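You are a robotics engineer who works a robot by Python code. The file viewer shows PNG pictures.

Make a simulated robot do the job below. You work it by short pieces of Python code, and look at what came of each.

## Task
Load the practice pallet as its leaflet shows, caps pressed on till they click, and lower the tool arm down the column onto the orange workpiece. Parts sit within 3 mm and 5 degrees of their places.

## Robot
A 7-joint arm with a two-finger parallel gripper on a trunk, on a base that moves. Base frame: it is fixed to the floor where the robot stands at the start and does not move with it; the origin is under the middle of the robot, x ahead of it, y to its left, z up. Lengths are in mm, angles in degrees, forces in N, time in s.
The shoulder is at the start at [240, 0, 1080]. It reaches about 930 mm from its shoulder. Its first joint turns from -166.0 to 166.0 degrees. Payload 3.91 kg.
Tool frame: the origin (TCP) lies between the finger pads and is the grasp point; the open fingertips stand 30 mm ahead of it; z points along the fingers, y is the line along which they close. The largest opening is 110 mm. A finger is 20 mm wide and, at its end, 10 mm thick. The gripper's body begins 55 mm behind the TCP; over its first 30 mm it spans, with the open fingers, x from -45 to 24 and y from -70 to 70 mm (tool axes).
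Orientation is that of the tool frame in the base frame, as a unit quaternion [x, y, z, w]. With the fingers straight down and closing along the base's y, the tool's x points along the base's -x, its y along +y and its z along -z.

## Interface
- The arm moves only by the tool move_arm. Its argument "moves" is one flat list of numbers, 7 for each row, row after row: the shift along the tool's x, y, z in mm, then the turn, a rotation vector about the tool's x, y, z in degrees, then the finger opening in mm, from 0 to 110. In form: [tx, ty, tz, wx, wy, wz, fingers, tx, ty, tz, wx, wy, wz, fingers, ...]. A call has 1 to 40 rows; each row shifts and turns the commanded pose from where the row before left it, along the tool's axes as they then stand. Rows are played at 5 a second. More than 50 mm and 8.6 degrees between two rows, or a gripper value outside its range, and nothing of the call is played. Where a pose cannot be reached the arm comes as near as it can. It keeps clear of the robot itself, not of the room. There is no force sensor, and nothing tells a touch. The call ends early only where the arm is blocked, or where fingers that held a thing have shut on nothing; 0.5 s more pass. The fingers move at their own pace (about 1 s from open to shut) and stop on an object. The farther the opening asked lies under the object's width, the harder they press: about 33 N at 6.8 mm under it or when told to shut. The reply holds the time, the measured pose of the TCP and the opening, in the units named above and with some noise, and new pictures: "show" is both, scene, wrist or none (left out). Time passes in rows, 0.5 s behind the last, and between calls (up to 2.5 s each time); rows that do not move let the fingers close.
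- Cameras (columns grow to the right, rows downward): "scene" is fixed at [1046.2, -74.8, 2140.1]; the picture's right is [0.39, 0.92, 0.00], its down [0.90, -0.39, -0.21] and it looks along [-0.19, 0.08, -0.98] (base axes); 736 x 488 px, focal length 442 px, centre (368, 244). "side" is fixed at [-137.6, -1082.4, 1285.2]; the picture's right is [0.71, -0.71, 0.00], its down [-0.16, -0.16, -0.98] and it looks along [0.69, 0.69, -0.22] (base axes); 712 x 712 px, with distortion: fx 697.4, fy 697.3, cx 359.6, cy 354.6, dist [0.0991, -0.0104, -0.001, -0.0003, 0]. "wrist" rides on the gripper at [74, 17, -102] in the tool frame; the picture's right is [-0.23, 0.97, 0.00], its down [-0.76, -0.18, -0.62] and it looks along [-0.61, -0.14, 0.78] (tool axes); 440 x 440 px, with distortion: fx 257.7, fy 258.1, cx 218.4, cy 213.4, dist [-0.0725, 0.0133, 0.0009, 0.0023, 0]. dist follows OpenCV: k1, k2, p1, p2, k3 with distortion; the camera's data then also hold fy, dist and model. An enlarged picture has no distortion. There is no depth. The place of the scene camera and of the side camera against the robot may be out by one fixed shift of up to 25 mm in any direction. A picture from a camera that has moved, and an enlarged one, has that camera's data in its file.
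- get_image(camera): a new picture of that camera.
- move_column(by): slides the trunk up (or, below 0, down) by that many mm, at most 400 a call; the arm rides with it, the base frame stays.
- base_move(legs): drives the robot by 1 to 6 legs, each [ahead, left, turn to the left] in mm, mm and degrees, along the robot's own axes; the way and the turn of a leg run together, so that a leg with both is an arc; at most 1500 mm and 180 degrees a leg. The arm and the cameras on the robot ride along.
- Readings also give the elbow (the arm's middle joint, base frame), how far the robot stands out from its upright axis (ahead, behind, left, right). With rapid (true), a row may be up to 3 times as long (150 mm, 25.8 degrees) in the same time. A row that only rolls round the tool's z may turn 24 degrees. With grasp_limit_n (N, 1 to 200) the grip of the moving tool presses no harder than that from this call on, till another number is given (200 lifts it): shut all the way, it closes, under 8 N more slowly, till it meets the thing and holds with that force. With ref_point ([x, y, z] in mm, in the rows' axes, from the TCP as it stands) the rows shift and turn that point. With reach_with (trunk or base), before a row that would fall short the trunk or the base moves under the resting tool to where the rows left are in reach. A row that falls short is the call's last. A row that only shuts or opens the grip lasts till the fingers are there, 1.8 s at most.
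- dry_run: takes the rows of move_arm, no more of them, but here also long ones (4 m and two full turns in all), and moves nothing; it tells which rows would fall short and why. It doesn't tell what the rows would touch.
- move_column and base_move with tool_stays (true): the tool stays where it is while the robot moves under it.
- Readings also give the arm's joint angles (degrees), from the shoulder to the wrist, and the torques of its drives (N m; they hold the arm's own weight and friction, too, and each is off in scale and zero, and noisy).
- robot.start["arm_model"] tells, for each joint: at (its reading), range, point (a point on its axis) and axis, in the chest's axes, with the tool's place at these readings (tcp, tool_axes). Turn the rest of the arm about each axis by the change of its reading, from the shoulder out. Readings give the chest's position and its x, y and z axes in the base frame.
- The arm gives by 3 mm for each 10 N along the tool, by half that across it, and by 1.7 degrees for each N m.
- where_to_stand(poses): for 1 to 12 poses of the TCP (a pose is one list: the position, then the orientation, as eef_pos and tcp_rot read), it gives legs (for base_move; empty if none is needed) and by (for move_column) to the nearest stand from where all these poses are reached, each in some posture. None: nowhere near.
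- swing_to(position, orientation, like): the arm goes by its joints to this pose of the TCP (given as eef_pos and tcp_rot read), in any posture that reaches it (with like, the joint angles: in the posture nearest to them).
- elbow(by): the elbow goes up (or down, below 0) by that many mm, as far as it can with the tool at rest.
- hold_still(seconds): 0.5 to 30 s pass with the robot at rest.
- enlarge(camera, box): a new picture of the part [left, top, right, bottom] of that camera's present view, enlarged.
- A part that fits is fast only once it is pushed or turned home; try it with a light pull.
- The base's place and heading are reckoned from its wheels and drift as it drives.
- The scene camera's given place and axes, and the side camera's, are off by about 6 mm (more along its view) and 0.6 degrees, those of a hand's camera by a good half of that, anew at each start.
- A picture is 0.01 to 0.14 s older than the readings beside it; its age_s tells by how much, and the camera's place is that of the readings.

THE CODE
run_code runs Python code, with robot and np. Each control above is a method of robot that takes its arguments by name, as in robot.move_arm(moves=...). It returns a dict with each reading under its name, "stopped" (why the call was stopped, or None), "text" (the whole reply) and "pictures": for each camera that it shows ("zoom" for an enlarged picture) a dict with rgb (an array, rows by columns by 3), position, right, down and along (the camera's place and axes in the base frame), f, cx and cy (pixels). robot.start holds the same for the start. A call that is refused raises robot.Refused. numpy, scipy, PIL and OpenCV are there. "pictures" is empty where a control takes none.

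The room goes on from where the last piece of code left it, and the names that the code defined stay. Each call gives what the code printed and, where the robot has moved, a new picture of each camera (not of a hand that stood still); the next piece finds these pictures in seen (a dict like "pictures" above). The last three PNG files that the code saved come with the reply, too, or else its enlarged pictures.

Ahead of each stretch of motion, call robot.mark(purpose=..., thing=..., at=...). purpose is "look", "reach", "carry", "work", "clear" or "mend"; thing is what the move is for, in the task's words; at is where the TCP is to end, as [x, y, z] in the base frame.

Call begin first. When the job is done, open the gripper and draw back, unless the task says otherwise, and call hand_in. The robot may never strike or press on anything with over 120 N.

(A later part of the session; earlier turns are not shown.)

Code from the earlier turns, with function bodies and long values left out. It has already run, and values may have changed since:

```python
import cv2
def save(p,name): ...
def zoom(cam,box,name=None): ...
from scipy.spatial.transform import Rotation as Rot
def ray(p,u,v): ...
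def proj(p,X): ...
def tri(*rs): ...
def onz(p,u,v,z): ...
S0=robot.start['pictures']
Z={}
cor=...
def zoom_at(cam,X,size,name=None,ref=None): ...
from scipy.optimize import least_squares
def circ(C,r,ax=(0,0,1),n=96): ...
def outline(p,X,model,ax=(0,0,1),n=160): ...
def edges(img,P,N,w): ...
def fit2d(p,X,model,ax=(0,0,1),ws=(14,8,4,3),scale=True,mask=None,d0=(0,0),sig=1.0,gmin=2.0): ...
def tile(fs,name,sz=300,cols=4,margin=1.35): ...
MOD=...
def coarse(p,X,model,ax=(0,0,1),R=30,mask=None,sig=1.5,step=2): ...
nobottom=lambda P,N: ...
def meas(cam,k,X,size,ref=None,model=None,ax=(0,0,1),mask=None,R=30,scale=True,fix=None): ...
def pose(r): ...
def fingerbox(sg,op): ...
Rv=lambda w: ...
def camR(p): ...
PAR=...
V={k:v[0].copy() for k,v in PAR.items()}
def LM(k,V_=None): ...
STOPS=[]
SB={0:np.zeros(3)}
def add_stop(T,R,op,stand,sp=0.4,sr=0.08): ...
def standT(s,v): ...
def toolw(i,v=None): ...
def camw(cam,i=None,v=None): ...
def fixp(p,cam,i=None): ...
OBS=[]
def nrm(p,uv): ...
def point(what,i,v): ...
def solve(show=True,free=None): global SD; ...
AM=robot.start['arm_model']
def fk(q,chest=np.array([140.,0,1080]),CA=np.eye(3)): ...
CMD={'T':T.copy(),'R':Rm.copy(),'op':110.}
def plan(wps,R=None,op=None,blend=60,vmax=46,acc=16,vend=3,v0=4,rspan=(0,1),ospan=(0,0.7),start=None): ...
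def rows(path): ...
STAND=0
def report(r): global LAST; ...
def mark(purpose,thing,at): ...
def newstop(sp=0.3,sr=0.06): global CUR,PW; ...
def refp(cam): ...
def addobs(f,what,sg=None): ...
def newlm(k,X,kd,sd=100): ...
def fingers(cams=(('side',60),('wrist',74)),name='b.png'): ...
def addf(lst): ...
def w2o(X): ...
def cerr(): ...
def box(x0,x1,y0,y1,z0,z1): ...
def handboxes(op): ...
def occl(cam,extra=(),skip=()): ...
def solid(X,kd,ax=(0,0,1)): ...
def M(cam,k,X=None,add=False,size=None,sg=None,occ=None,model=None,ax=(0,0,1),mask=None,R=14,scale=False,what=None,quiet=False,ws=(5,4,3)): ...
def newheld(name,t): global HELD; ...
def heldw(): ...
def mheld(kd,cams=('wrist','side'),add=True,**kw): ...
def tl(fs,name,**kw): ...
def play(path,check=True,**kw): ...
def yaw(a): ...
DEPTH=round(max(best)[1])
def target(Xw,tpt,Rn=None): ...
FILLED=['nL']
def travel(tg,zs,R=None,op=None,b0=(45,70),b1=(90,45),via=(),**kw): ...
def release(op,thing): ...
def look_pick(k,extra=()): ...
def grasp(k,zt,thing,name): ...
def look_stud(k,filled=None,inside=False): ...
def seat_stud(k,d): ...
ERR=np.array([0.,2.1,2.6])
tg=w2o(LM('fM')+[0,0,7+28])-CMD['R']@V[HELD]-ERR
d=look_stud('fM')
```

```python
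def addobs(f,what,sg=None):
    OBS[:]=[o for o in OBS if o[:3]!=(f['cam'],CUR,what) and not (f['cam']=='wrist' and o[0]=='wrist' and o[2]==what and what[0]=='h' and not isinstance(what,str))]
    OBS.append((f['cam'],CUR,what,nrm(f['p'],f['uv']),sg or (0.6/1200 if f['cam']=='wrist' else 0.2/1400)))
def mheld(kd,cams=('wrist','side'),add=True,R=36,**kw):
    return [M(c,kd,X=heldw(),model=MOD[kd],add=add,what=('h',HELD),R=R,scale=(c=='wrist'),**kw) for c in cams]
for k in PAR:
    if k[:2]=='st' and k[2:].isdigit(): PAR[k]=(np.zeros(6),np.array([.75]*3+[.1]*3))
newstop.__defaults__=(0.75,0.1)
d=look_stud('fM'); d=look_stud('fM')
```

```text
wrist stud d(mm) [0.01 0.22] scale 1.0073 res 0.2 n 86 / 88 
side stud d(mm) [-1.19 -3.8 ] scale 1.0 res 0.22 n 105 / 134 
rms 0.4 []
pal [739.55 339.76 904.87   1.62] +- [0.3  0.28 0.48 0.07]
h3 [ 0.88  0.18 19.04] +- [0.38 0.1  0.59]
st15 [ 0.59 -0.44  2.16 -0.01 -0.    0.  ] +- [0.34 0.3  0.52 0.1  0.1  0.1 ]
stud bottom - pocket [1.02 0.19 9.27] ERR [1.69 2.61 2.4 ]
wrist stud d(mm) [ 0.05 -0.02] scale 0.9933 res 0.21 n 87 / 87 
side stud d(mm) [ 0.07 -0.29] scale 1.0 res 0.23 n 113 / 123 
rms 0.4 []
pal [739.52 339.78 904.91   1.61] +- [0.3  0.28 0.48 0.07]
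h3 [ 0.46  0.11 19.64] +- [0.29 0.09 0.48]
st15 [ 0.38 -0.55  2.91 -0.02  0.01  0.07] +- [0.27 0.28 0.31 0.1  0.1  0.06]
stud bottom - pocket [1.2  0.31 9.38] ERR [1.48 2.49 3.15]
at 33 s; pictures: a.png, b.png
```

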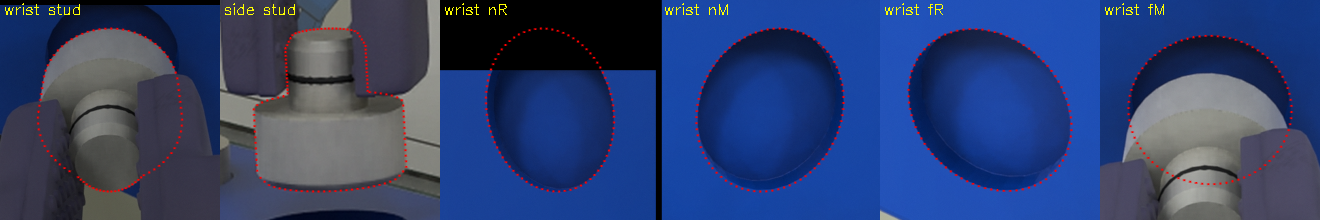

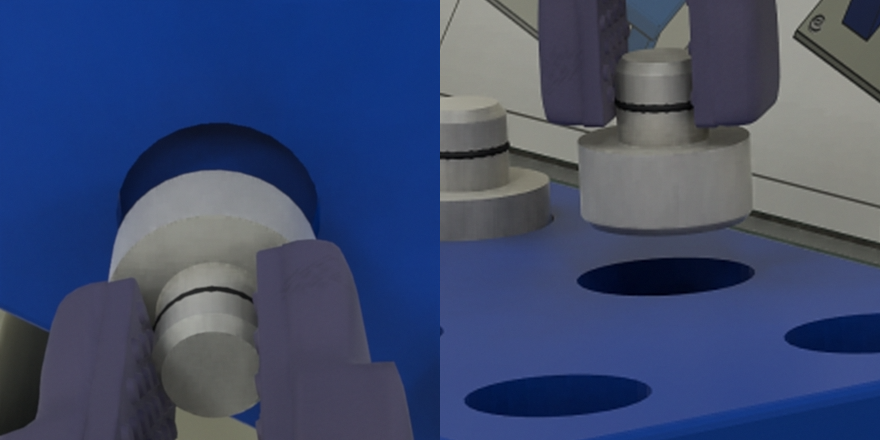

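```python
d=seat_stud('fM',d)
for i,s in enumerate(STOPS):
    if 'cmd' in s: print(i,s['cmd'].round(0),(toolw(i)[0]-s['cmd']).round(1),V['st%d'%i][:3].round(1))
sc=lambda p:fixp(p,'scene');sd=lambda p:fixp(p,'side')
a=sc(Z['lf_scene']);b=sd(Z['lf_side']); LF={}
for k,(u,v) in cor.items():
    LF[k],e=tri(ray(a,*u),ray(b,*v)); print(k,LF[k].round(1),np.round(e,1))
print('s5',LM('s5'))
o,dd=ray(b,486,334); print('rib edge',o+dd*(LF['Lrib'][1]-1-o[1])/dd[1])
print('front edge',onz(sc(S0['scene']),138,262,849),onz(sc(S0['scene']),641,45,849))
```

```text
t 34.3 stopped None pos [739.1 338.6 946.2] err [0.7 1.2 4. ] rot err [ 0.19 -0.17  0.03] op 13.5
   q [-73.0, 96.1, 87.0, 77.3, 84.9, 94.2, 130.4] tau [0.62, 18.69, -8.2, -0.3, -0.04, -0.05, -0.08] elbow [376.9, 330.1, 1122.5] chest [140.0, -0.3, 1081.0]
stop: cam-derived [738.56 339.79 945.42] err [0.12 2.34 3.21] [ 0.3  -0.09  0.01]
rms 0.4 []
pal [739.44 339.84 904.85   1.62] +- [0.29 0.27 0.47 0.07]
h3 [ 0.47  0.11 19.63] +- [0.29 0.09 0.48]
st16 [ 0.69 -0.51  0.61 -0.01  0.   -0.06] +- [0.25 0.25 0.29 0.1  0.09 0.05]
stud bottom - pocket [-0.57 -0.72 -6.46] ERR [0.81 1.83 3.82]
1 [666. -61. 929.] [ 0.  -2.8  0.3] [-0.2  0.2 -0.5]
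2 [701.  -0. 896.] [ 1.   0.6 10.1] [-0.  0. -0.]
3 [712.  19. 922.] [ 1.5 -0.1  0.5] [-0.2  0.8 -1.2]
4 [712.  18. 895.] [0.6 0.2 0.3] [-0.8 -0.2 -0.3]
5 [ 683.  338. 1000.] [ 0.3  1.6 -0.1] [ 0.3  1.6 -0.1]
6 [678. 396. 958.] [0.7 1.1 3.2] [0.1 0.1 0.5]
7 [677. 397. 940.] [0.3 1.4 3. ] [-0.5 -0.4 -0.7]
8 [780. 182. 919.] [ 1.3  1.6 -0.1] [ 0.5 -0.4  0.2]
9 [779. 181. 896.] [2.5 1.8 1.3] [ 0.  0. -0.]
10 [738. 400. 958.] [-0.6  2.9  2.5] [ 0.3  1.1 -0.5]
11 [739. 397. 954.] [0.6 3.1 2.7] [-1.3 -0.7  0. ]
12 [738. 397. 944.] [0.4 2.5 2.7] [ 0.3 -0.5  0. ]
13 [914. -94. 922.] [1.8 0.8 0.6] [-0.2 -0.6 -0.3]
14 [913. -94. 896.] [1.7 1.7 2.4] [0. 0. 0.]
15 [740. 338. 959.] [1.4 2.6 3.1] [ 0.3 -0.5  2.8]
16 [738. 337. 942.] [0.8 1.8 3.8] [ 0.7 -0.5  0.6]
LtopR [1059.8  288.6 1114.3] [0.4 0.4]
LtopL [1048.1  708.3 1112.6] [0.6 0.6]
LbotR [910.4 285.  854.7] [0.5 0.5]
LbotL [897.9 703.4 855.1] [0.5 0.5]
LfootR [1101.1  289.4  852.6] [0.1 0.1]
Lrib [1089.7  373.6  851.9] [1.3 1.3]
s5 [1143.6  417.6  877. ] [0.2 0.2]
blue [1037.6  193.8  866. ] [0.3 0.3]
s5 [1143.86431396  418.65838711  876.86181888]
rib edge [1057.40262802  372.59586623  961.09388816]
front edge [ 585.5587549  -628.38670716  849.        ] [ 535.43218008 1111.68695067  849.        ]
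at 34 s; pictures: scene, wrist, side, b.png
```

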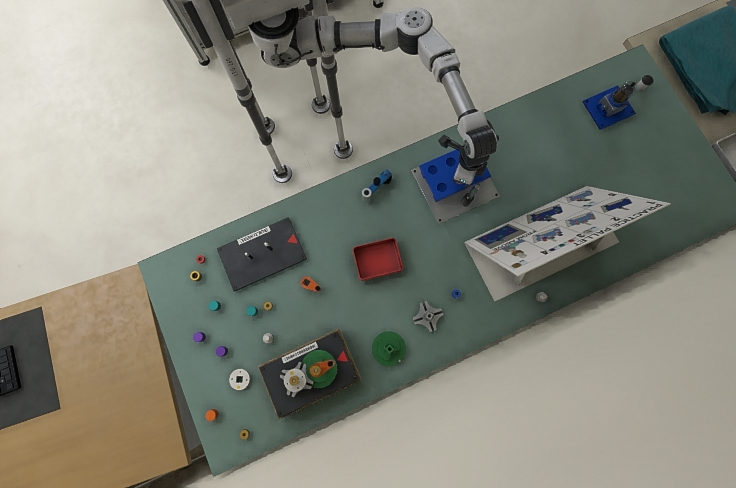

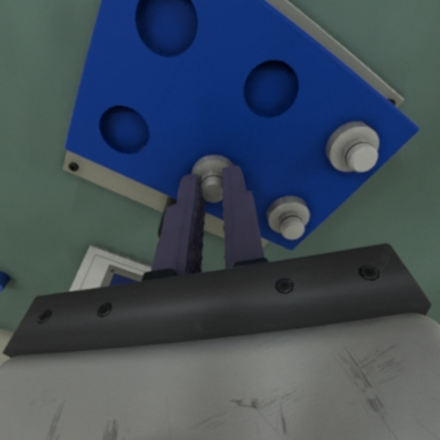

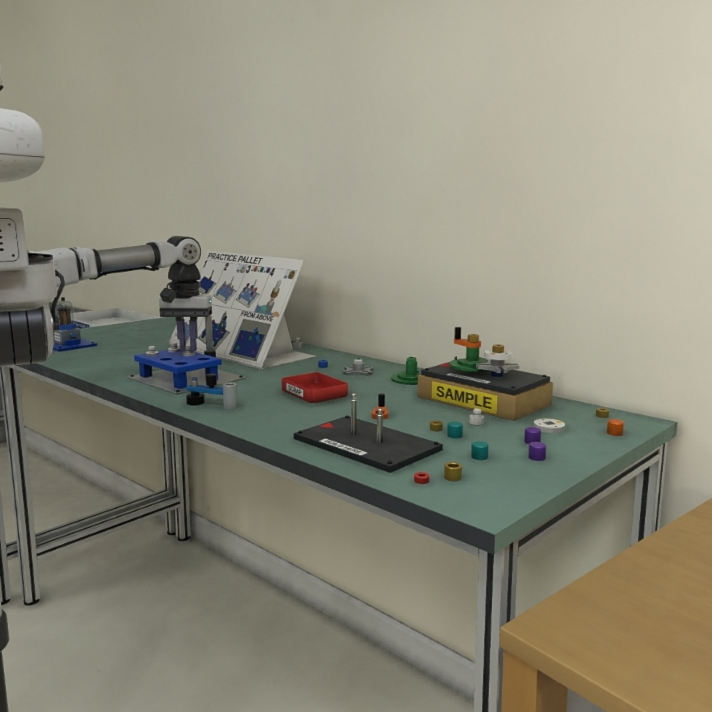

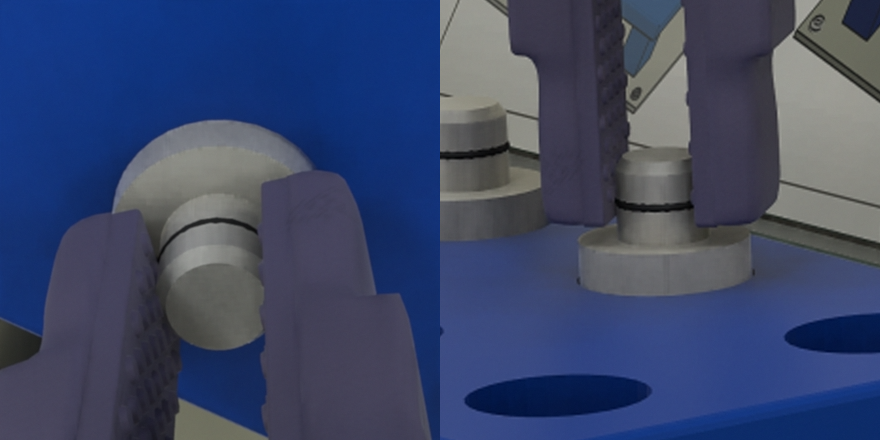

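```python
def tiltR(phi,th): return Rv([0,0,phi])@Rv([0,-th,0])@yaw(180)
def ik(Tt,Rt,q0,chest,ez=None):
    lo,hi=np.array(AM['range']).T
    def f(q):
        P,R=fk(q,chest); mid=(P[1]+P[5])/2
        return np.r_[P[7]-Tt,200*Rot.from_matrix(R@Rt.T).as_rotvec(),0.2*(P[3][2]-mid[2]-(ez or 0)),0.002*(q-q0)]
    s=least_squares(f,np.clip(q0,lo+1e-3,hi-1e-3),bounds=(lo,hi)); return s.x,np.linalg.norm(s.fun[:6])
def grid(a,b,c,n=50,m=50,trian=False):
    return np.array([a+(b-a)*u+(c-a)*v for u in np.linspace(0,1,n) for v in np.linspace(0,1,m) if not trian or u+v<=1.001])
OBST={'board':grid(LF['LbotR'],LF['LtopR'],LF['LbotL'],80,40),'rib':grid(np.array([910,368,852.]),np.array([1091,372,852.]),np.array([1028,371,1062.]),70,70,True),
      'foot':grid(LF['LbotR'],LF['LfootR'],LF['LbotL'],30,60),'col':np.vstack([circ(LM('col')-[0,0,z],8,n=12) for z in range(0,100,4)]),
      'arm':np.vstack(solid(LM('knob'),'knob')+solid(LM('hub'),'hub')+solid(LM('nip'),'nip'))}
def clear(Tt,Rt,op,P=None,keys=None):
    out={}
    B=handboxes(op)+[box(50,104,-8,46,-135,-80),box(-45,45,-45,45,-255,-110)]
    for k in (keys or OBST):
        X=(OBST[k]-Tt)@Rt; ds=[np.linalg.norm(np.maximum(np.maximum(b.min(0)-X,X-b.max(0)),0),axis=1).min() for b in B]; out[k]=(int(min(ds)),int(np.argmin(ds)))
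        if P is not None:
            dd=[np.linalg.norm(OBST[k]-(P[5]+(P[3]-P[5])*u),axis=1).min()-np.interp(u,[0,.15,.25,.5,.6,1],[55,45,32,32,48,65]) for u in np.linspace(0,1,30)]
            out[k]+=(int(min(dd)),)
    out['table']=int(min((Tt+b@Rt.T)[:,2].min() for b in B)-V['zt'][0])
    return out
def s5pose(phi,th,beyond=3,above=2.5):
    R=tiltR(phi,th); corner=LM('s5')+[beyond*np.cos(np.radians(phi)),beyond*np.sin(np.radians(phi)),-14+above]
    return corner-R@np.array([-10,0,30.]),R
for phi,th in ((90,60),(90,65),(92,65),(88,68)):
  for yb in (50,80,110):
    Tt,Rt=s5pose(phi,th); ch=np.array([355,yb,1080.]); q,e=ik(Tt,Rt,np.array([-20,85,90,40,30,90,-100.]),ch); P,_=fk(q,ch)
    print(phi,th,yb,q.round(0),round(e,1),np.linalg.norm(P[5]-P[1]).round(0),P[3].round(0),clear(Tt,Rt,36,P))
Tt,Rt=s5pose(90,65)
print(robot.where_to_stand(poses=[list(map(float,Tt))+list(map(float,Rot.from_matrix(Rt).as_quat()))])['text'])
```

```text
90 60 50 [-28.  83.  92.  28. 152.  86. -96.] 0.0 716.0 [ 787.  187. 1036.] {'board': (84, 7, 45), 'rib': (9, 0, 113), 'foot': (21, 4, 104), 'col': (265, 0, 86), 'arm': (433, 7, 125), 'table': 16}
90 60 80 [-29.  83.  92.  34. 152.  91. -99.] 0.0 709.0 [ 785.  222. 1036.] {'board': (84, 7, 32), 'rib': (9, 0, 109), 'foot': (21, 4, 104), 'col': (265, 0, 55), 'arm': (433, 7, 138), 'table': 16}
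90 60 110 [ -28.   83.   92.   38.  151.   95. -101.] 0.0 704.0 [ 786.  249. 1036.] {'board': (84, 7, 21), 'rib': (9, 0, 98), 'foot': (21, 4, 104), 'col': (265, 0, 29), 'arm': (433, 7, 154), 'table': 16}
90 65 50 [-27.  82.  92.  28. 157.  87. -98.] 0.0 716.0 [ 787.  182. 1027.] {'board': (94, 7, 54), 'rib': (12, 0, 121), 'foot': (21, 4, 94), 'col': (265, 0, 89), 'arm': (427, 7, 118), 'table': 16}
90 65 80 [ -28.   82.   93.   34.  157.   92. -100.] 0.0 710.0 [ 786.  216. 1027.] {'board': (94, 7, 40), 'rib': (12, 0, 117), 'foot': (21, 4, 94), 'col': (265, 0, 57), 'arm': (427, 7, 131), 'table': 16}
90 65 110 [ -27.   82.   93.   37.  156.   96. -102.] 0.0 705.0 [ 787.  243. 1027.] {'board': (94, 7, 29), 'rib': (12, 0, 103), 'foot': (21, 4, 94), 'col': (265, 0, 32), 'arm': (427, 7, 146), 'table': 16}
92 65 50 [-16.  86. 147.  11. 101.  77. -99.] 0.5 723.0 [ 803.  132. 1027.] {'board': (98, 7, 75), 'rib': (15, 0, 128), 'foot': (21, 4, 96), 'col': (267, 0, 138), 'arm': (436, 7, 118), 'table': 16}
92 65 80 [ -24.   82.   92.   27.  157.   91. -100.] 0.0 717.0 [ 794.  195. 1027.] {'board': (98, 7, 49), 'rib': (15, 0, 121), 'foot': (21, 4, 96), 'col': (267, 0, 77), 'arm': (436, 7, 127), 'table': 16}
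92 65 110 [ -25.   82.   92.   32.  156.   95. -102.] 0.0 712.0 [ 793.  226. 1027.] {'board': (98, 7, 35), 'rib': (15, 0, 110), 'foot': (21, 4, 96), 'col': (267, 0, 47), 'arm': (436, 7, 141), 'table': 16}
88 68 50 [-30.  81.  93.  34. 161.  89. -99.] 0.0 709.0 [ 780.  198. 1021.] {'board': (94, 7, 51), 'rib': (12, 0, 121), 'foot': (18, 1, 86), 'col': (262, 0, 73), 'arm': (416, 7, 115), 'table': 16}
88 68 80 [ -30.   81.   93.   38.  160.   93. -101.] 0.0 703.0 [ 780.  227. 1021.] {'board': (94, 7, 38), 'rib': (12, 0, 114), 'foot': (18, 1, 86), 'col': (262, 0, 46), 'arm': (416, 7, 130), 'table': 16}
88 68 110 [ -29.   81.   93.   41.  160.   97. -103.] 0.0 698.0 [ 782.  252. 1021.] {'board': (94, 7, 27), 'rib': (12, 0, 100), 'foot': (18, 1, 86), 'col': (262, 0, 22), 'arm': (416, 7, 146), 'table': 16}
legs: [[375.0, 75.0, 0.0]]
by: 0.0
at 34 s; pictures: scene, wrist, side
```

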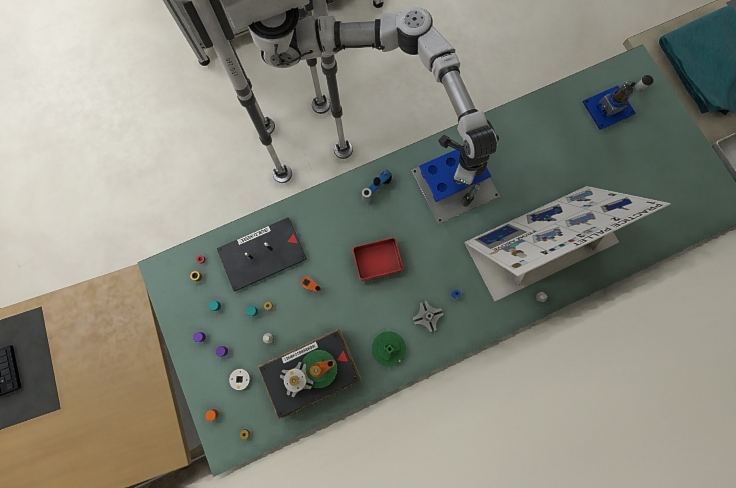

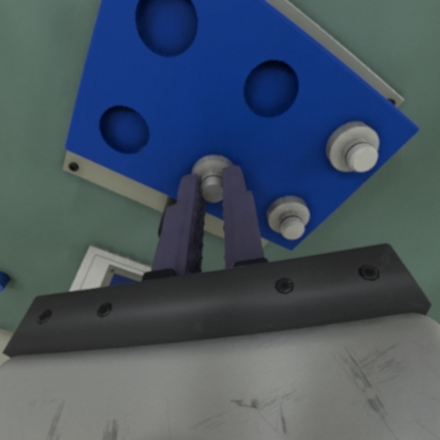

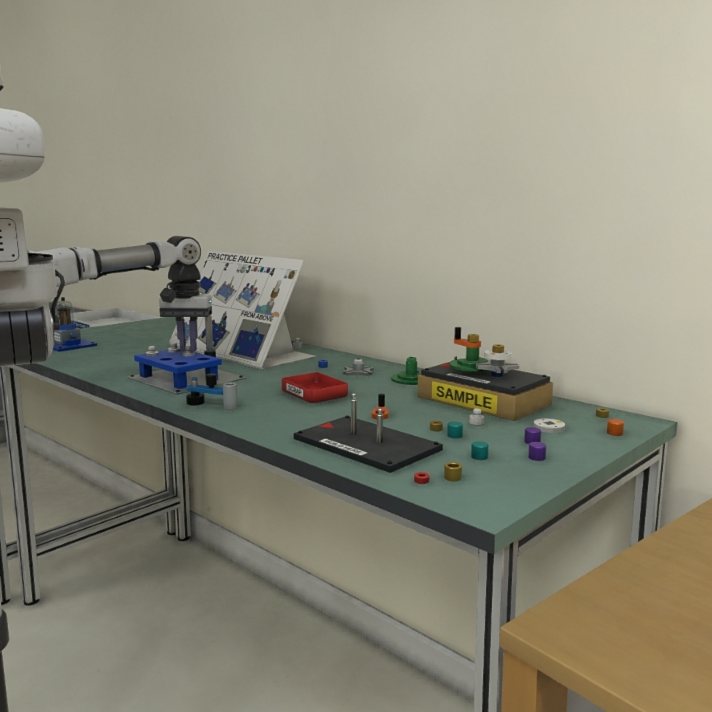

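```python
FILLED.append('fM')
TH=66
def sm(u): u=np.clip(u,0,1); return u*u*(3-2*u)
def resample(path,n):
    P=np.array([CMD['T']]+[p[0] for p in path]); t=np.linspace(0,1,len(P)); return [np.array([np.interp(u,t,P[:,c]) for c in range(3)]) for u in np.arange(1,n+1)/n]
def check_path(path,ch,q=None,every=2,keys=None):
    q=np.array(LAST['joint angles']) if q is None else q
    for i,(Tt,Rt,o) in enumerate(path):
        q,e=ik(Tt,Rt,q,ch,ez=15); P,_=fk(q,ch); Rs,ts=standT(STAND,V)
        if i%every==0 or i==len(path)-1: print(i,Tt.round(0),q.round(0),round(e,1),clear(Rs@Tt+ts,Rs@Rt,max(o,14),P@Rs.T+ts,keys))
c=CMD['T']; pre=np.array([895,75,1000.])
base=plan([[c[0],c[1],1005],[742,215,1012],pre],blend=[(35,50),90],vmax=10,acc=1.2,v0=2.5,vend=1)
n=22; Ps=resample(base,n)
path=[(Ps[i],Rv([TH*sm(((i+1)/n-0.42)/0.58),0,0])@yaw(45+225*sm(((i+1)/n-0.1)/0.9)),36.) for i in range(n)]
print(np.abs(path[-1][1]-tiltR(90,TH)).max()); m=np.array(rows(path)).reshape(-1,7); print(np.linalg.norm(m[:,3:6],axis=1).max(),np.linalg.norm(m[:,:3],axis=1).max())
check_path(path,np.array([140,0,1080.]),keys=['board','col','arm'])
try: print(robot.dry_run(moves=rows(path))['text'])
except Exception as ex: print(ex)
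```

```text
2.0284784022330823e-16
18.045504848299476 20.11147634511201
0 [738. 337. 950.] [-73.  98.  89.  77.  82.  93. 131.] 0.0 {'board': (157, 4, 242), 'col': (16, 0, 113), 'arm': (166, 6, 265), 'table': 70}
2 [738. 336. 979.] [-73. 100.  87.  76.  80.  95. 130.] 0.0 {'board': (170, 4, 256), 'col': (27, 5, 141), 'arm': (188, 6, 283), 'table': 99}
4 [ 739.  308. 1005.] [-72. 102.  85.  79.  79.  97. 115.] 0.0 {'board': (181, 4, 269), 'col': (41, 5, 168), 'arm': (189, 2, 290), 'table': 125}
6 [ 741.  268. 1009.] [-71. 103.  84.  84.  78.  97.  88.] 0.0 {'board': (182, 4, 271), 'col': (65, 5, 180), 'arm': (152, 2, 283), 'table': 129}
8 [ 751.  230. 1010.] [-68. 103.  84.  86.  78.  97.  55.] 0.0 {'board': (182, 4, 268), 'col': (85, 5, 192), 'arm': (130, 2, 271), 'table': 130}
10 [ 771.  195. 1009.] [-63. 103.  84.  85.  81.  98.  18.] 0.0 {'board': (176, 4, 262), 'col': (102, 0, 212), 'arm': (124, 2, 253), 'table': 128}
12 [ 797.  165. 1008.] [-55. 102.  85.  84.  91. 103. -21.] 0.0 {'board': (174, 4, 268), 'col': (132, 4, 242), 'arm': (139, 2, 230), 'table': 122}
14 [ 827.  137. 1005.] [-45. 101.  87.  80. 104. 111. -56.] 0.0 {'board': (179, 4, 288), 'col': (156, 4, 245), 'arm': (170, 2, 199), 'table': 115}
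16 [ 856.  110. 1003.] [-34. 101.  94.  73. 115. 115. -85.] 0.9 {'board': (180, 2, 318), 'col': (188, 4, 258), 'arm': (181, 4, 178), 'table': 114}
18 [ 879.   89. 1001.] [ -24.  103.  106.   65.  118.  115. -106.] 2.2 {'board': (182, 2, 345), 'col': (216, 4, 283), 'arm': (179, 0, 176), 'table': 121}
20 [ 892.   78. 1000.] [ -17.  103.  114.   58.  120.  115. -117.] 2.7 {'board': (187, 2, 360), 'col': (232, 4, 301), 'arm': (181, 0, 174), 'table': 128}
21 [ 895.   75. 1000.] [ -16.  103.  115.   57.  120.  115. -118.] 2.7 {'board': (189, 2, 362), 'col': (236, 4, 304), 'arm': (182, 0, 173), 'table': 129}
every row is in reach
at 34 s; pictures: scene, wrist, side
```

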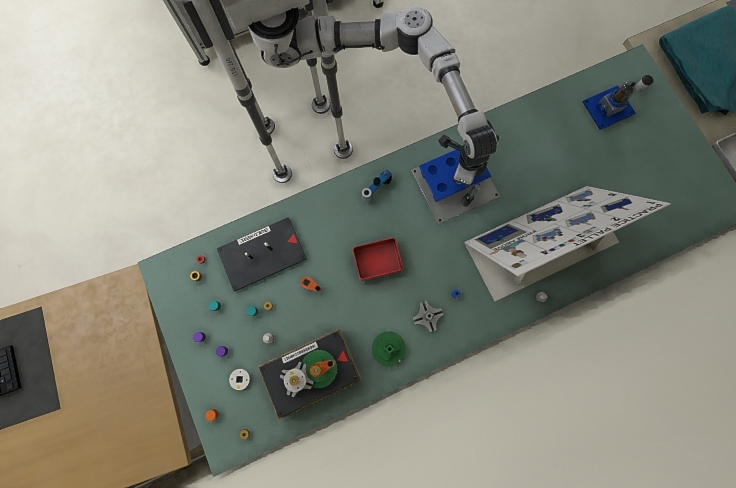

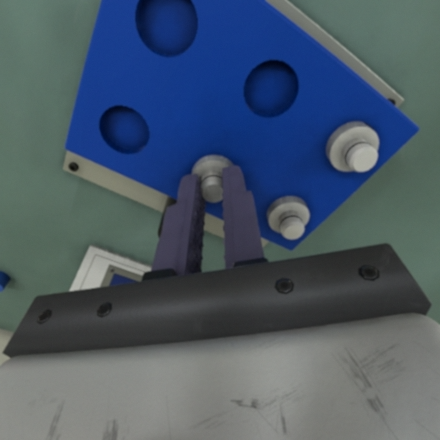

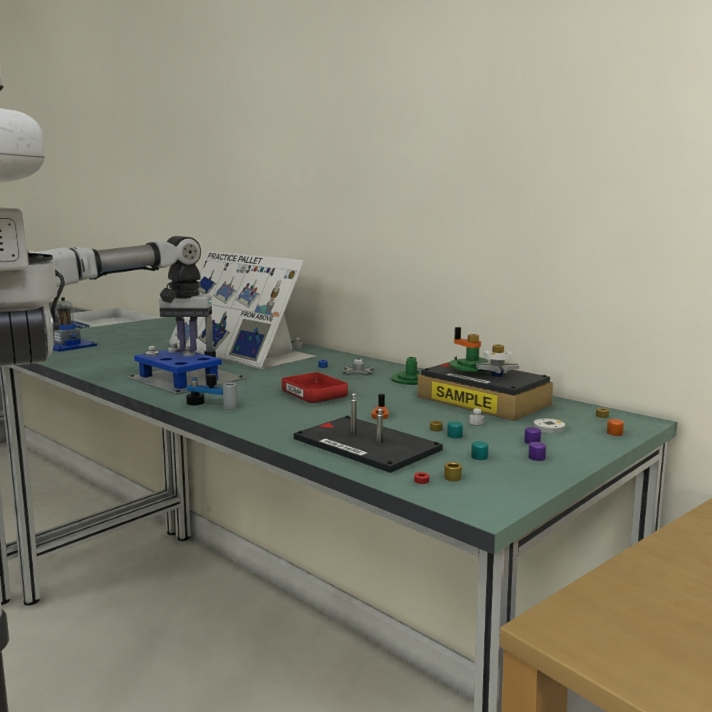

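```python
pre=np.array([918,150,985.])
base=plan([[c[0],c[1],1005],[745,225,1010],pre],blend=[(35,50),(55,90)],vmax=10,acc=1.2,v0=2.5,vend=1)
n=21; Ps=resample(base,n)
path=[(Ps[i],Rv([TH*sm(((i+1)/n-0.42)/0.58),0,0])@yaw(45+225*sm(((i+1)/n-0.1)/0.9)),36.) for i in range(n)]
check_path(path,np.array([140,0,1080.]),keys=['board','col','arm'],every=3)
print([clear(pre+np.array([218,80,0])*u,path[-1][1],36,keys=['board','rib']) for u in (0.25,0.5,0.75,1)])
release(36,'workpiece stud')
mark('reach','workpiece stud behind the leaflet',s5pose(90,TH)[0])
play(path,rapid=True)
newstop()
```

```text
0 [738. 337. 949.] [-73.  98.  89.  77.  82.  93. 131.] 0.0 {'board': (156, 4, 242), 'col': (15, 0, 113), 'arm': (166, 6, 265), 'table': 70}
3 [739. 328. 994.] [-72. 102.  86.  77.  79.  96. 124.] 0.0 {'board': (177, 4, 264), 'col': (29, 5, 156), 'arm': (195, 6, 288), 'table': 114}
6 [ 743.  273. 1008.] [-71. 103.  84.  83.  78.  97.  84.] 0.0 {'board': (180, 4, 269), 'col': (58, 5, 177), 'arm': (154, 2, 283), 'table': 128}
9 [ 771.  223. 1006.] [-64. 102.  85.  82.  80.  97.  31.] 0.0 {'board': (164, 4, 251), 'col': (80, 5, 191), 'arm': (139, 2, 258), 'table': 125}
12 [820. 193. 999.] [-52. 101.  87.  78.  96. 103. -27.] 0.0 {'board': (144, 4, 238), 'col': (105, 4, 224), 'arm': (169, 2, 219), 'table': 112}
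15 [873. 170. 992.] [-37.  98.  91.  68. 121. 112. -74.] 0.0 {'board': (120, 2, 255), 'col': (136, 4, 229), 'arm': (191, 1, 164), 'table': 102}
18 [909. 154. 986.] [ -26.   93.   95.   56.  141.  115. -101.] 0.0 {'board': (109, 2, 278), 'col': (166, 4, 244), 'arm': (184, 1, 122), 'table': 110}
20 [918. 150. 985.] [ -22.   92.   97.   52.  146.  114. -106.] 0.0 {'board': (109, 2, 284), 'col': (175, 4, 252), 'arm': (187, 0, 113), 'table': 114}
[{'board': (85, 2), 'rib': (168, 2), 'table': 114}, {'board': (66, 4), 'rib': (148, 4), 'table': 114}, {'board': (75, 4), 'rib': (129, 4), 'table': 114}, {'board': (107, 0), 'rib': (121, 4), 'table': 114}]
t 35.3 stopped None pos [737.6 337.8 944.5] err [-0.8  0.4  2.3] rot err [ 0.19 -0.17  0.03] op 35.4
   q [-73.1, 96.0, 87.1, 77.4, 85.0, 94.0, 130.3] tau [0.92, 20.86, -9.38, -0.7, -0.01, -0.01, -0.08] elbow [378.8, 331.4, 1122.4] chest [140.2, -0.2, 1080.8]
t 40.0 stopped None pos [918.3 150.8 987.3] err [0.3 0.8 2.3] rot err [-0.01  0.14  0.09] op 35.4
   q [-17.7, 104.0, 124.1, 50.7, 115.9, 104.5, -114.5] tau [1.32, 24.2, -4.9, -4.14, 1.02, 0.47, -0.12] elbow [588.8, 76.3, 1149.0] chest [140.1, -0.2, 1080.5]
stop: cam-derived [918.64 149.34 985.6 ] err [ 0.64 -0.66  0.6 ] [-0.24  0.22  0.04]
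at 40 s; pictures: scene, wrist, side
```

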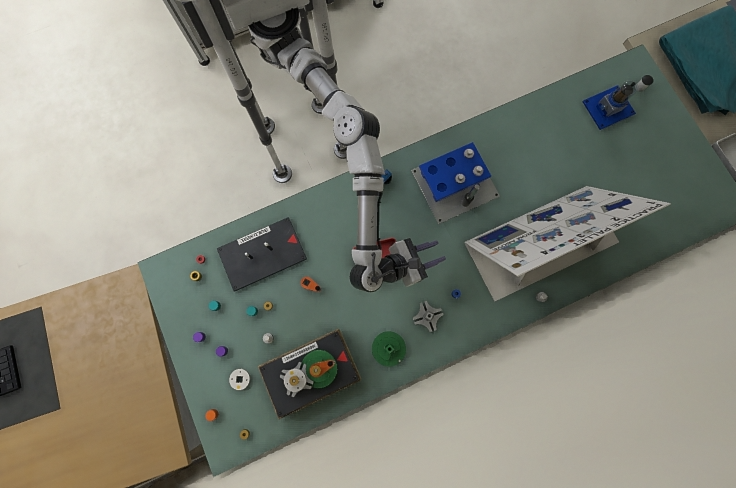

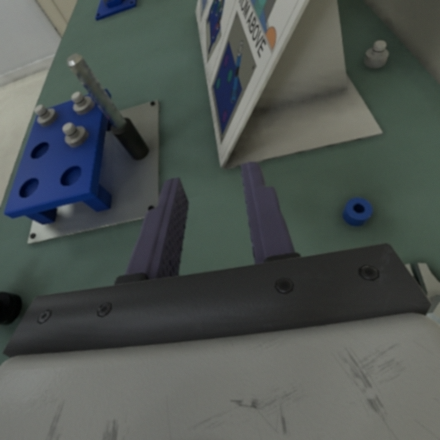

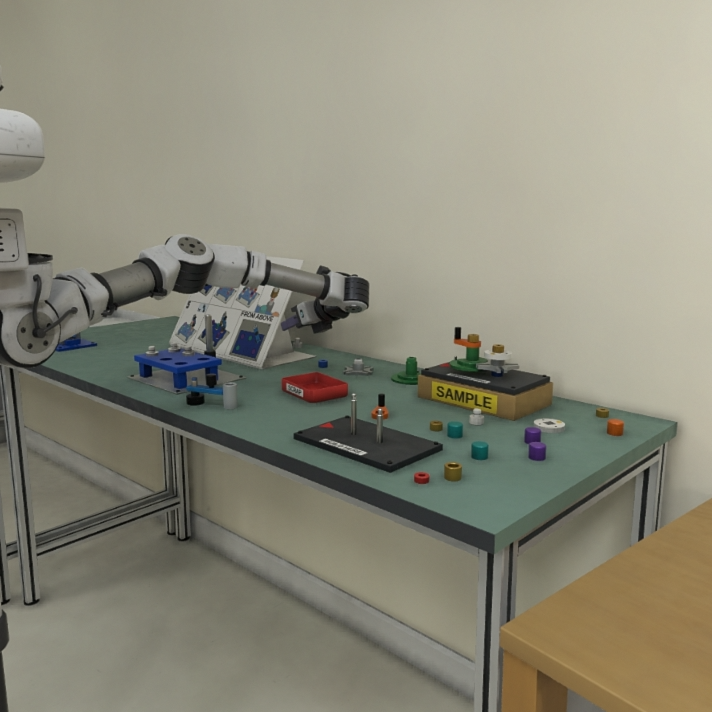

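```python
fs=[M('wrist',k,add=True,R=20) for k in ('s5','nR','nM','fR')]+[M('wrist','col',add=True,mask=lambda P,N:N@[0.6,0.8]<0.4,R=20)]
solve(show=['pal','colrel','s5','zt','st%d'%CUR])
def drive(leg):
    global STAND,LAST
    b0=np.array(LAST['robot x, y, heading']); r=robot.base_move(legs=[leg]); print(r['text']); b1=np.array(r['robot x, y, heading'])
    Rz=Rv([0,0,b1[2]-b0[2]]); CMD['T']=Rz@(CMD['T']-np.r_[b0[:2],0])+np.r_[b1[:2],0]; CMD['R']=Rz@CMD['R']
    prev=V.get('stand%d'%STAND,np.zeros(3)).copy(); STAND+=1; SB[STAND]=b1; PAR['stand%d'%STAND]=(prev,np.array([8,8,0.7])); V['stand%d'%STAND]=prev.copy(); report(r)
drive([218,80,0]); newstop()
fs+=[M('wrist','s5',R=60,scale=True)]
tl(fs,'a.png',sz=220,cols=6)
```

```text
wrist s5 d(mm) [-0.92  3.83] scale 1.0 res 0.26 n 206 / 210 
wrist nR d(mm) [0.72 2.73] scale 1.0 res 0.24 n 160 / 160 
wrist nM d(mm) [0.88 2.97] scale 1.0 res 0.23 n 160 / 160 
wrist fR d(mm) [0.42 2.47] scale 1.0 res 0.24 n 160 / 160 
wrist col d(mm) [0.41 3.51] scale 1.0 res 0.23 n 131 / 132 
rms 0.39 []
pal [739.37 339.71 904.48   1.6 ] +- [0.27 0.26 0.43 0.06]
colrel [59.96 -0.01 89.89] +- [0.21 0.05 0.16]
s5 [1143.71  418.32] +- [0.56 0.61]
zt [848.5] +- [0.44]
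st17 [ 0.5   0.76  0.89  0.09  0.02 -0.01] +- [0.44 0.42 0.42 0.08 0.06 0.06]
time: 42.0
eef_pos: [1136.9, 231.0, 986.7]
tcp_rot: [0.593, 0.593, 0.385, -0.385]
opening: 35.4
joint angles: [-17.8, 104.1, 124.1, 51.1, 116.0, 104.5, -114.9]
joint torques: [0.89, 24.35, -5.06, -4.32, 1.0, 0.39, -0.05]
elbow: [801.5, 157.6, 1149.6]
trunk travel left (down, up): [-596.0, 87.0]
robot x, y, heading: [215.1, 81.7, -0.2]
stands out: [975.0, 340.0, 340.0, 340.0]
chest position: [357.9, 80.7, 1081.5]
chest axes: [[1.0, -0.0013, -0.0003], [0.0013, 1.0, 0.0], [0.0003, 0.0, 1.0]]
t 42.0 stopped None pos [1136.9  231.   986.7] err [ 4.3 -0.7  1.7] rot err [-0.01  0.    0.1 ] op 35.4
   q [-17.8, 104.1, 124.1, 51.1, 116.0, 104.5, -114.9] tau [0.89, 24.35, -5.06, -4.32, 1.0, 0.39, -0.05] elbow [801.5, 157.6, 1149.6] chest [357.9, 80.7, 1081.5]
stop: cam-derived [1137.23  230.46  984.81] err [ 4.67 -1.24 -0.19] [0.01 0.02 0.03]
wrist s5 d(mm) [3.86 0.31] scale 1.0023 res 0.23 n 191 / 193
at 42 s; pictures: scene, wrist, side, a.png
```

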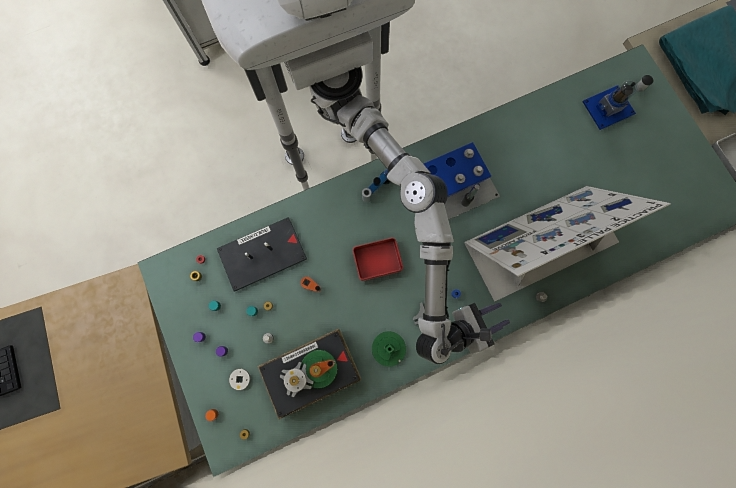

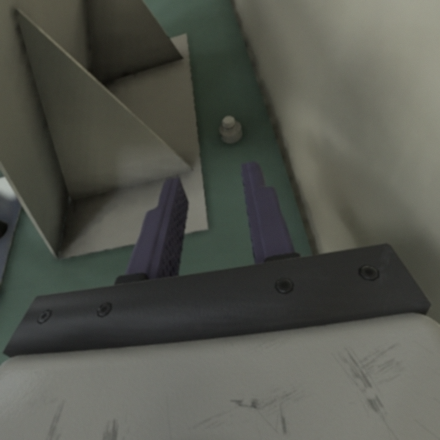

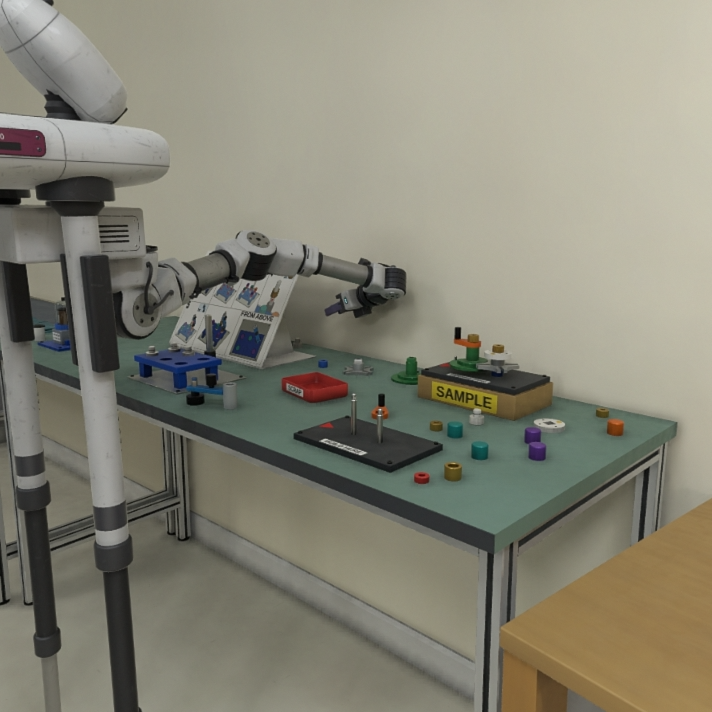

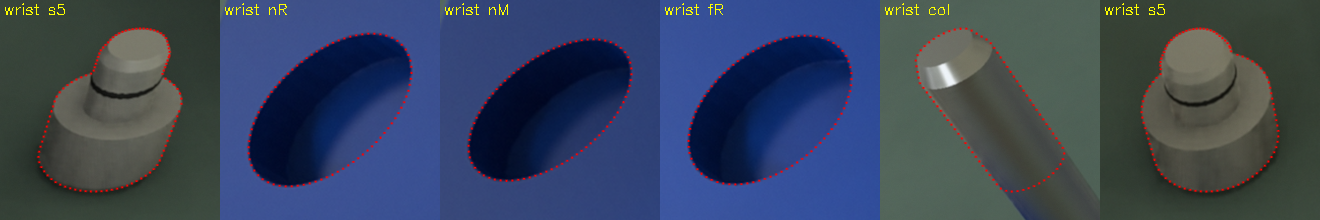

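```python
CMD['T']=np.array([1135.8,231.4,985.]); CMD['R']=Rv([0,0,0.05])@tiltR(90,TH); STOPS[CUR]['cmd']=CMD['T'].copy()
addobs(fs[-1],'s5'); solve(show=['stand1','s5','st%d'%CUR])
p=fixp(zoom('wrist',[0,0,280,280]),'wrist',CUR); im=p['rgb'].copy()
for a_,b_ in (([1091,372,852],[1028,371,1062]),([1091,372,852],[910,368,852]),(LF['LbotR'],LF['LfootR']),(LF['LbotR'],LF['LbotR']*.5+LF['LtopR']*.5)):
    q=proj(p,np.array([a_,b_])); cv2.line(im,tuple(q[0].astype(int)),tuple(q[1].astype(int)),(255,0,0),1)
save(cv2.resize(im,None,fx=1.6,fy=1.6),'a.png')
fingers(cams=(('side',60),('scene',50)))
Tt,Rt=s5pose(90,TH); Rs,_=standT(STAND,V)
h=w2o(Tt+[0,-30,14])-[0.8,0,1.2]
path=plan([h+[0,-60,28],h],R=Rs.T@Rt,blend=[(60,45)],vmax=30)
check_path(path+[(w2o(Tt),Rs.T@Rt,36)],np.array(LAST['chest position']),keys=['board','rib','col'])
print(robot.dry_run(moves=rows(path+[(w2o(Tt),Rs.T@Rt,36)]))['text'])
```

```text
rms 0.39 []
stand1 [-2.84 -0.17  0.11] +- [2.48 6.31 0.39]
s5 [1143.72  418.33] +- [0.56 0.61]
st18 [-0.03 -0.   -0.   -0.    0.    0.  ] +- [0.75 0.75 0.75 0.1  0.1  0.1 ]
side 1 [[374.0, 400.0], [349.0, 317.0]]
side -1 [[374.0, 395.0], [349.0, 312.0]]
scene 1 [[343.0, 251.0], [391.0, 237.0]]
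scene -1 [[345.0, 250.0], [391.0, 234.0]]
0 [1137.  239.  979.] [ -23.   92.   97.   51.  146.  113. -106.] 0.0 {'board': (98, 0, 129), 'rib': (110, 4, 199), 'col': (291, 0, 105), 'table': 108}
2 [1142.  278.  949.] [ -25.   89.   99.   48.  147.  108. -106.] 0.0 {'board': (81, 0, 105), 'rib': (75, 4, 178), 'col': (278, 0, 88), 'table': 79}
4 [1146.  323.  920.] [ -26.   87.  100.   44.  147.  102. -106.] 0.0 {'board': (82, 0, 80), 'rib': (42, 4, 154), 'col': (269, 0, 74), 'table': 50}
6 [1146.  360.  902.] [ -27.   86.  102.   40.  148.   97. -105.] 0.0 {'board': (88, 0, 62), 'rib': (30, 5, 136), 'col': (265, 0, 65), 'table': 31}
8 [1147.  396.  886.] [ -27.   85.  105.   34.  146.   90. -104.] 0.0 {'board': (96, 7, 43), 'rib': (13, 0, 119), 'col': (265, 0, 63), 'table': 16}
every row is in reach
at 42 s; pictures: scene, wrist, side, a.png, b.png
```

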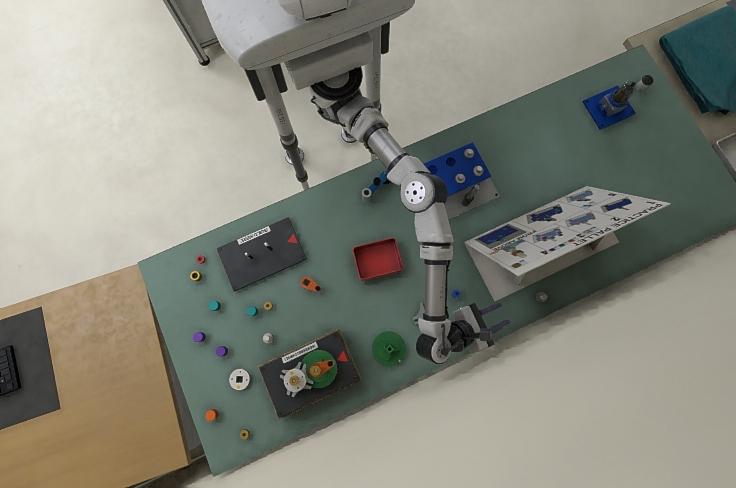

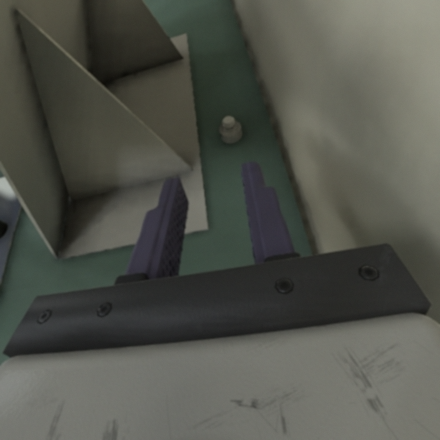

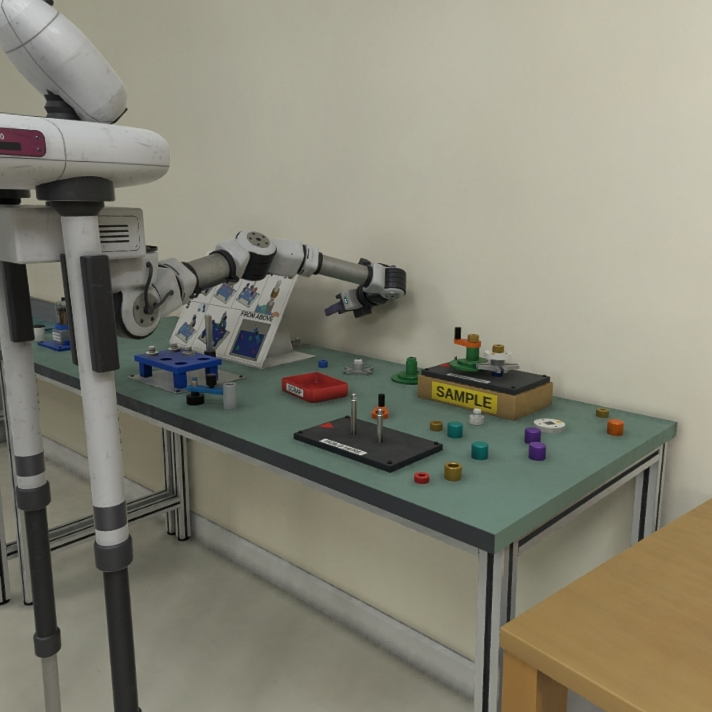

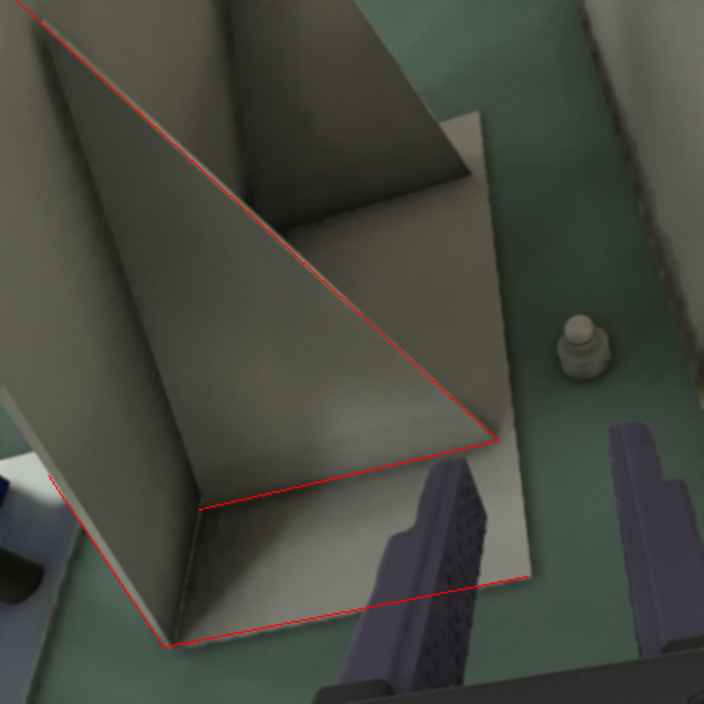

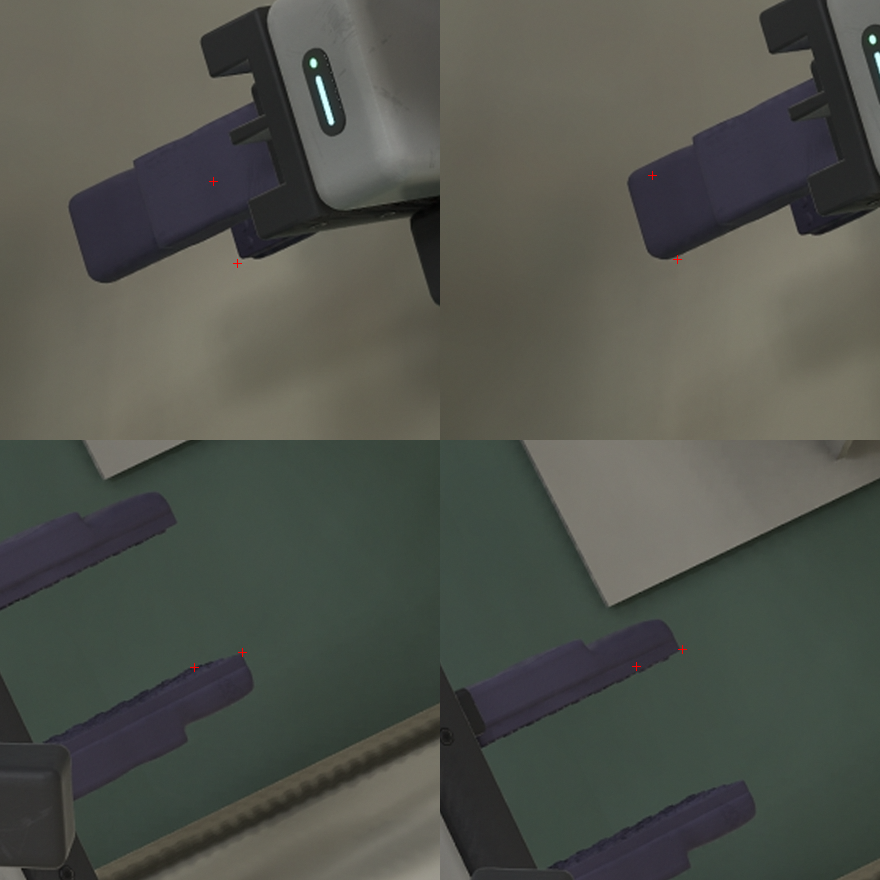

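```python
addf([('side',1,-1,(378,395),2),('scene',1,1,(389,238),1.5),('scene',-1,1,(389,234),1.5)])
mark('reach','workpiece stud behind the leaflet',w2o(Tt))
play(path); newstop()
fs=[M('wrist','s5',R=40,scale=True),M('scene','s5'),M('side','s5')]; tl(fs,'a.png')
if fs[0]['ok'] and np.linalg.norm(fs[0]['d'])<25: addobs(fs[0],'s5')
solve(show=['stand1','s5','st%d'%CUR])
fingers(cams=(('side',60),('scene',50)))
zoom('side',[230,260,390,420],'c.png')
T1,R1=toolw(CUR); print(T1,s5pose(90,TH)[0], (w2o(T1)-CMD['T']).round(2))
```

```text
t 44.1 stopped None pos [1148.2  365.1  901.1] err [ 1.9 -1.3  2. ] rot err [-0.01  0.    0.11] op 35.4
   q [-24.0, 93.1, 124.7, 38.5, 124.3, 90.1, -110.1] tau [0.87, 25.78, -4.07, -4.01, 1.01, 0.33, -0.03] elbow [797.8, 201.3, 1079.4] chest [358.2, 80.8, 1081.5]
stop: cam-derived [1146.52  365.88  899.17] err [ 0.22 -0.54  0.04] [-0.04  0.08 -0.04]
wrist s5 d(mm) [-1.19 -0.05] scale 0.998 res 0.24 n 178 / 184 
scene s5 d(mm) [-0.03 -0.1 ] scale 1.0 res 0.23 n 158 / 160 
side s5 d(mm) [0.21 0.02] scale 1.0 res 0.48 n 147 / 175 
rms 0.39 []
stand1 [-2.34 -0.54  0.08] +- [1.07 3.   0.18]
s5 [1143.69  418.27] +- [0.54 0.57]
st19 [ 0.49  0.16  0.06  0.   -0.   -0.01] +- [0.57 0.62 0.66 0.1  0.1  0.1 ]
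side 1 [[365.0, 392.0], [342.0, 314.0]]
side -1 [[367.0, 390.0], [343.0, 311.0]]
scene 1 [[345.0, 248.0], [394.0, 233.0]]
scene -1 [[345.0, 257.0], [393.0, 240.0]]
[1144.26665328  366.81377395  899.23122769] [1143.68977933  397.93586859  886.17675424] [ 0.71 -0.38  0.09]
at 44 s; pictures: scene, wrist, side, a.png, b.png, c.png
```

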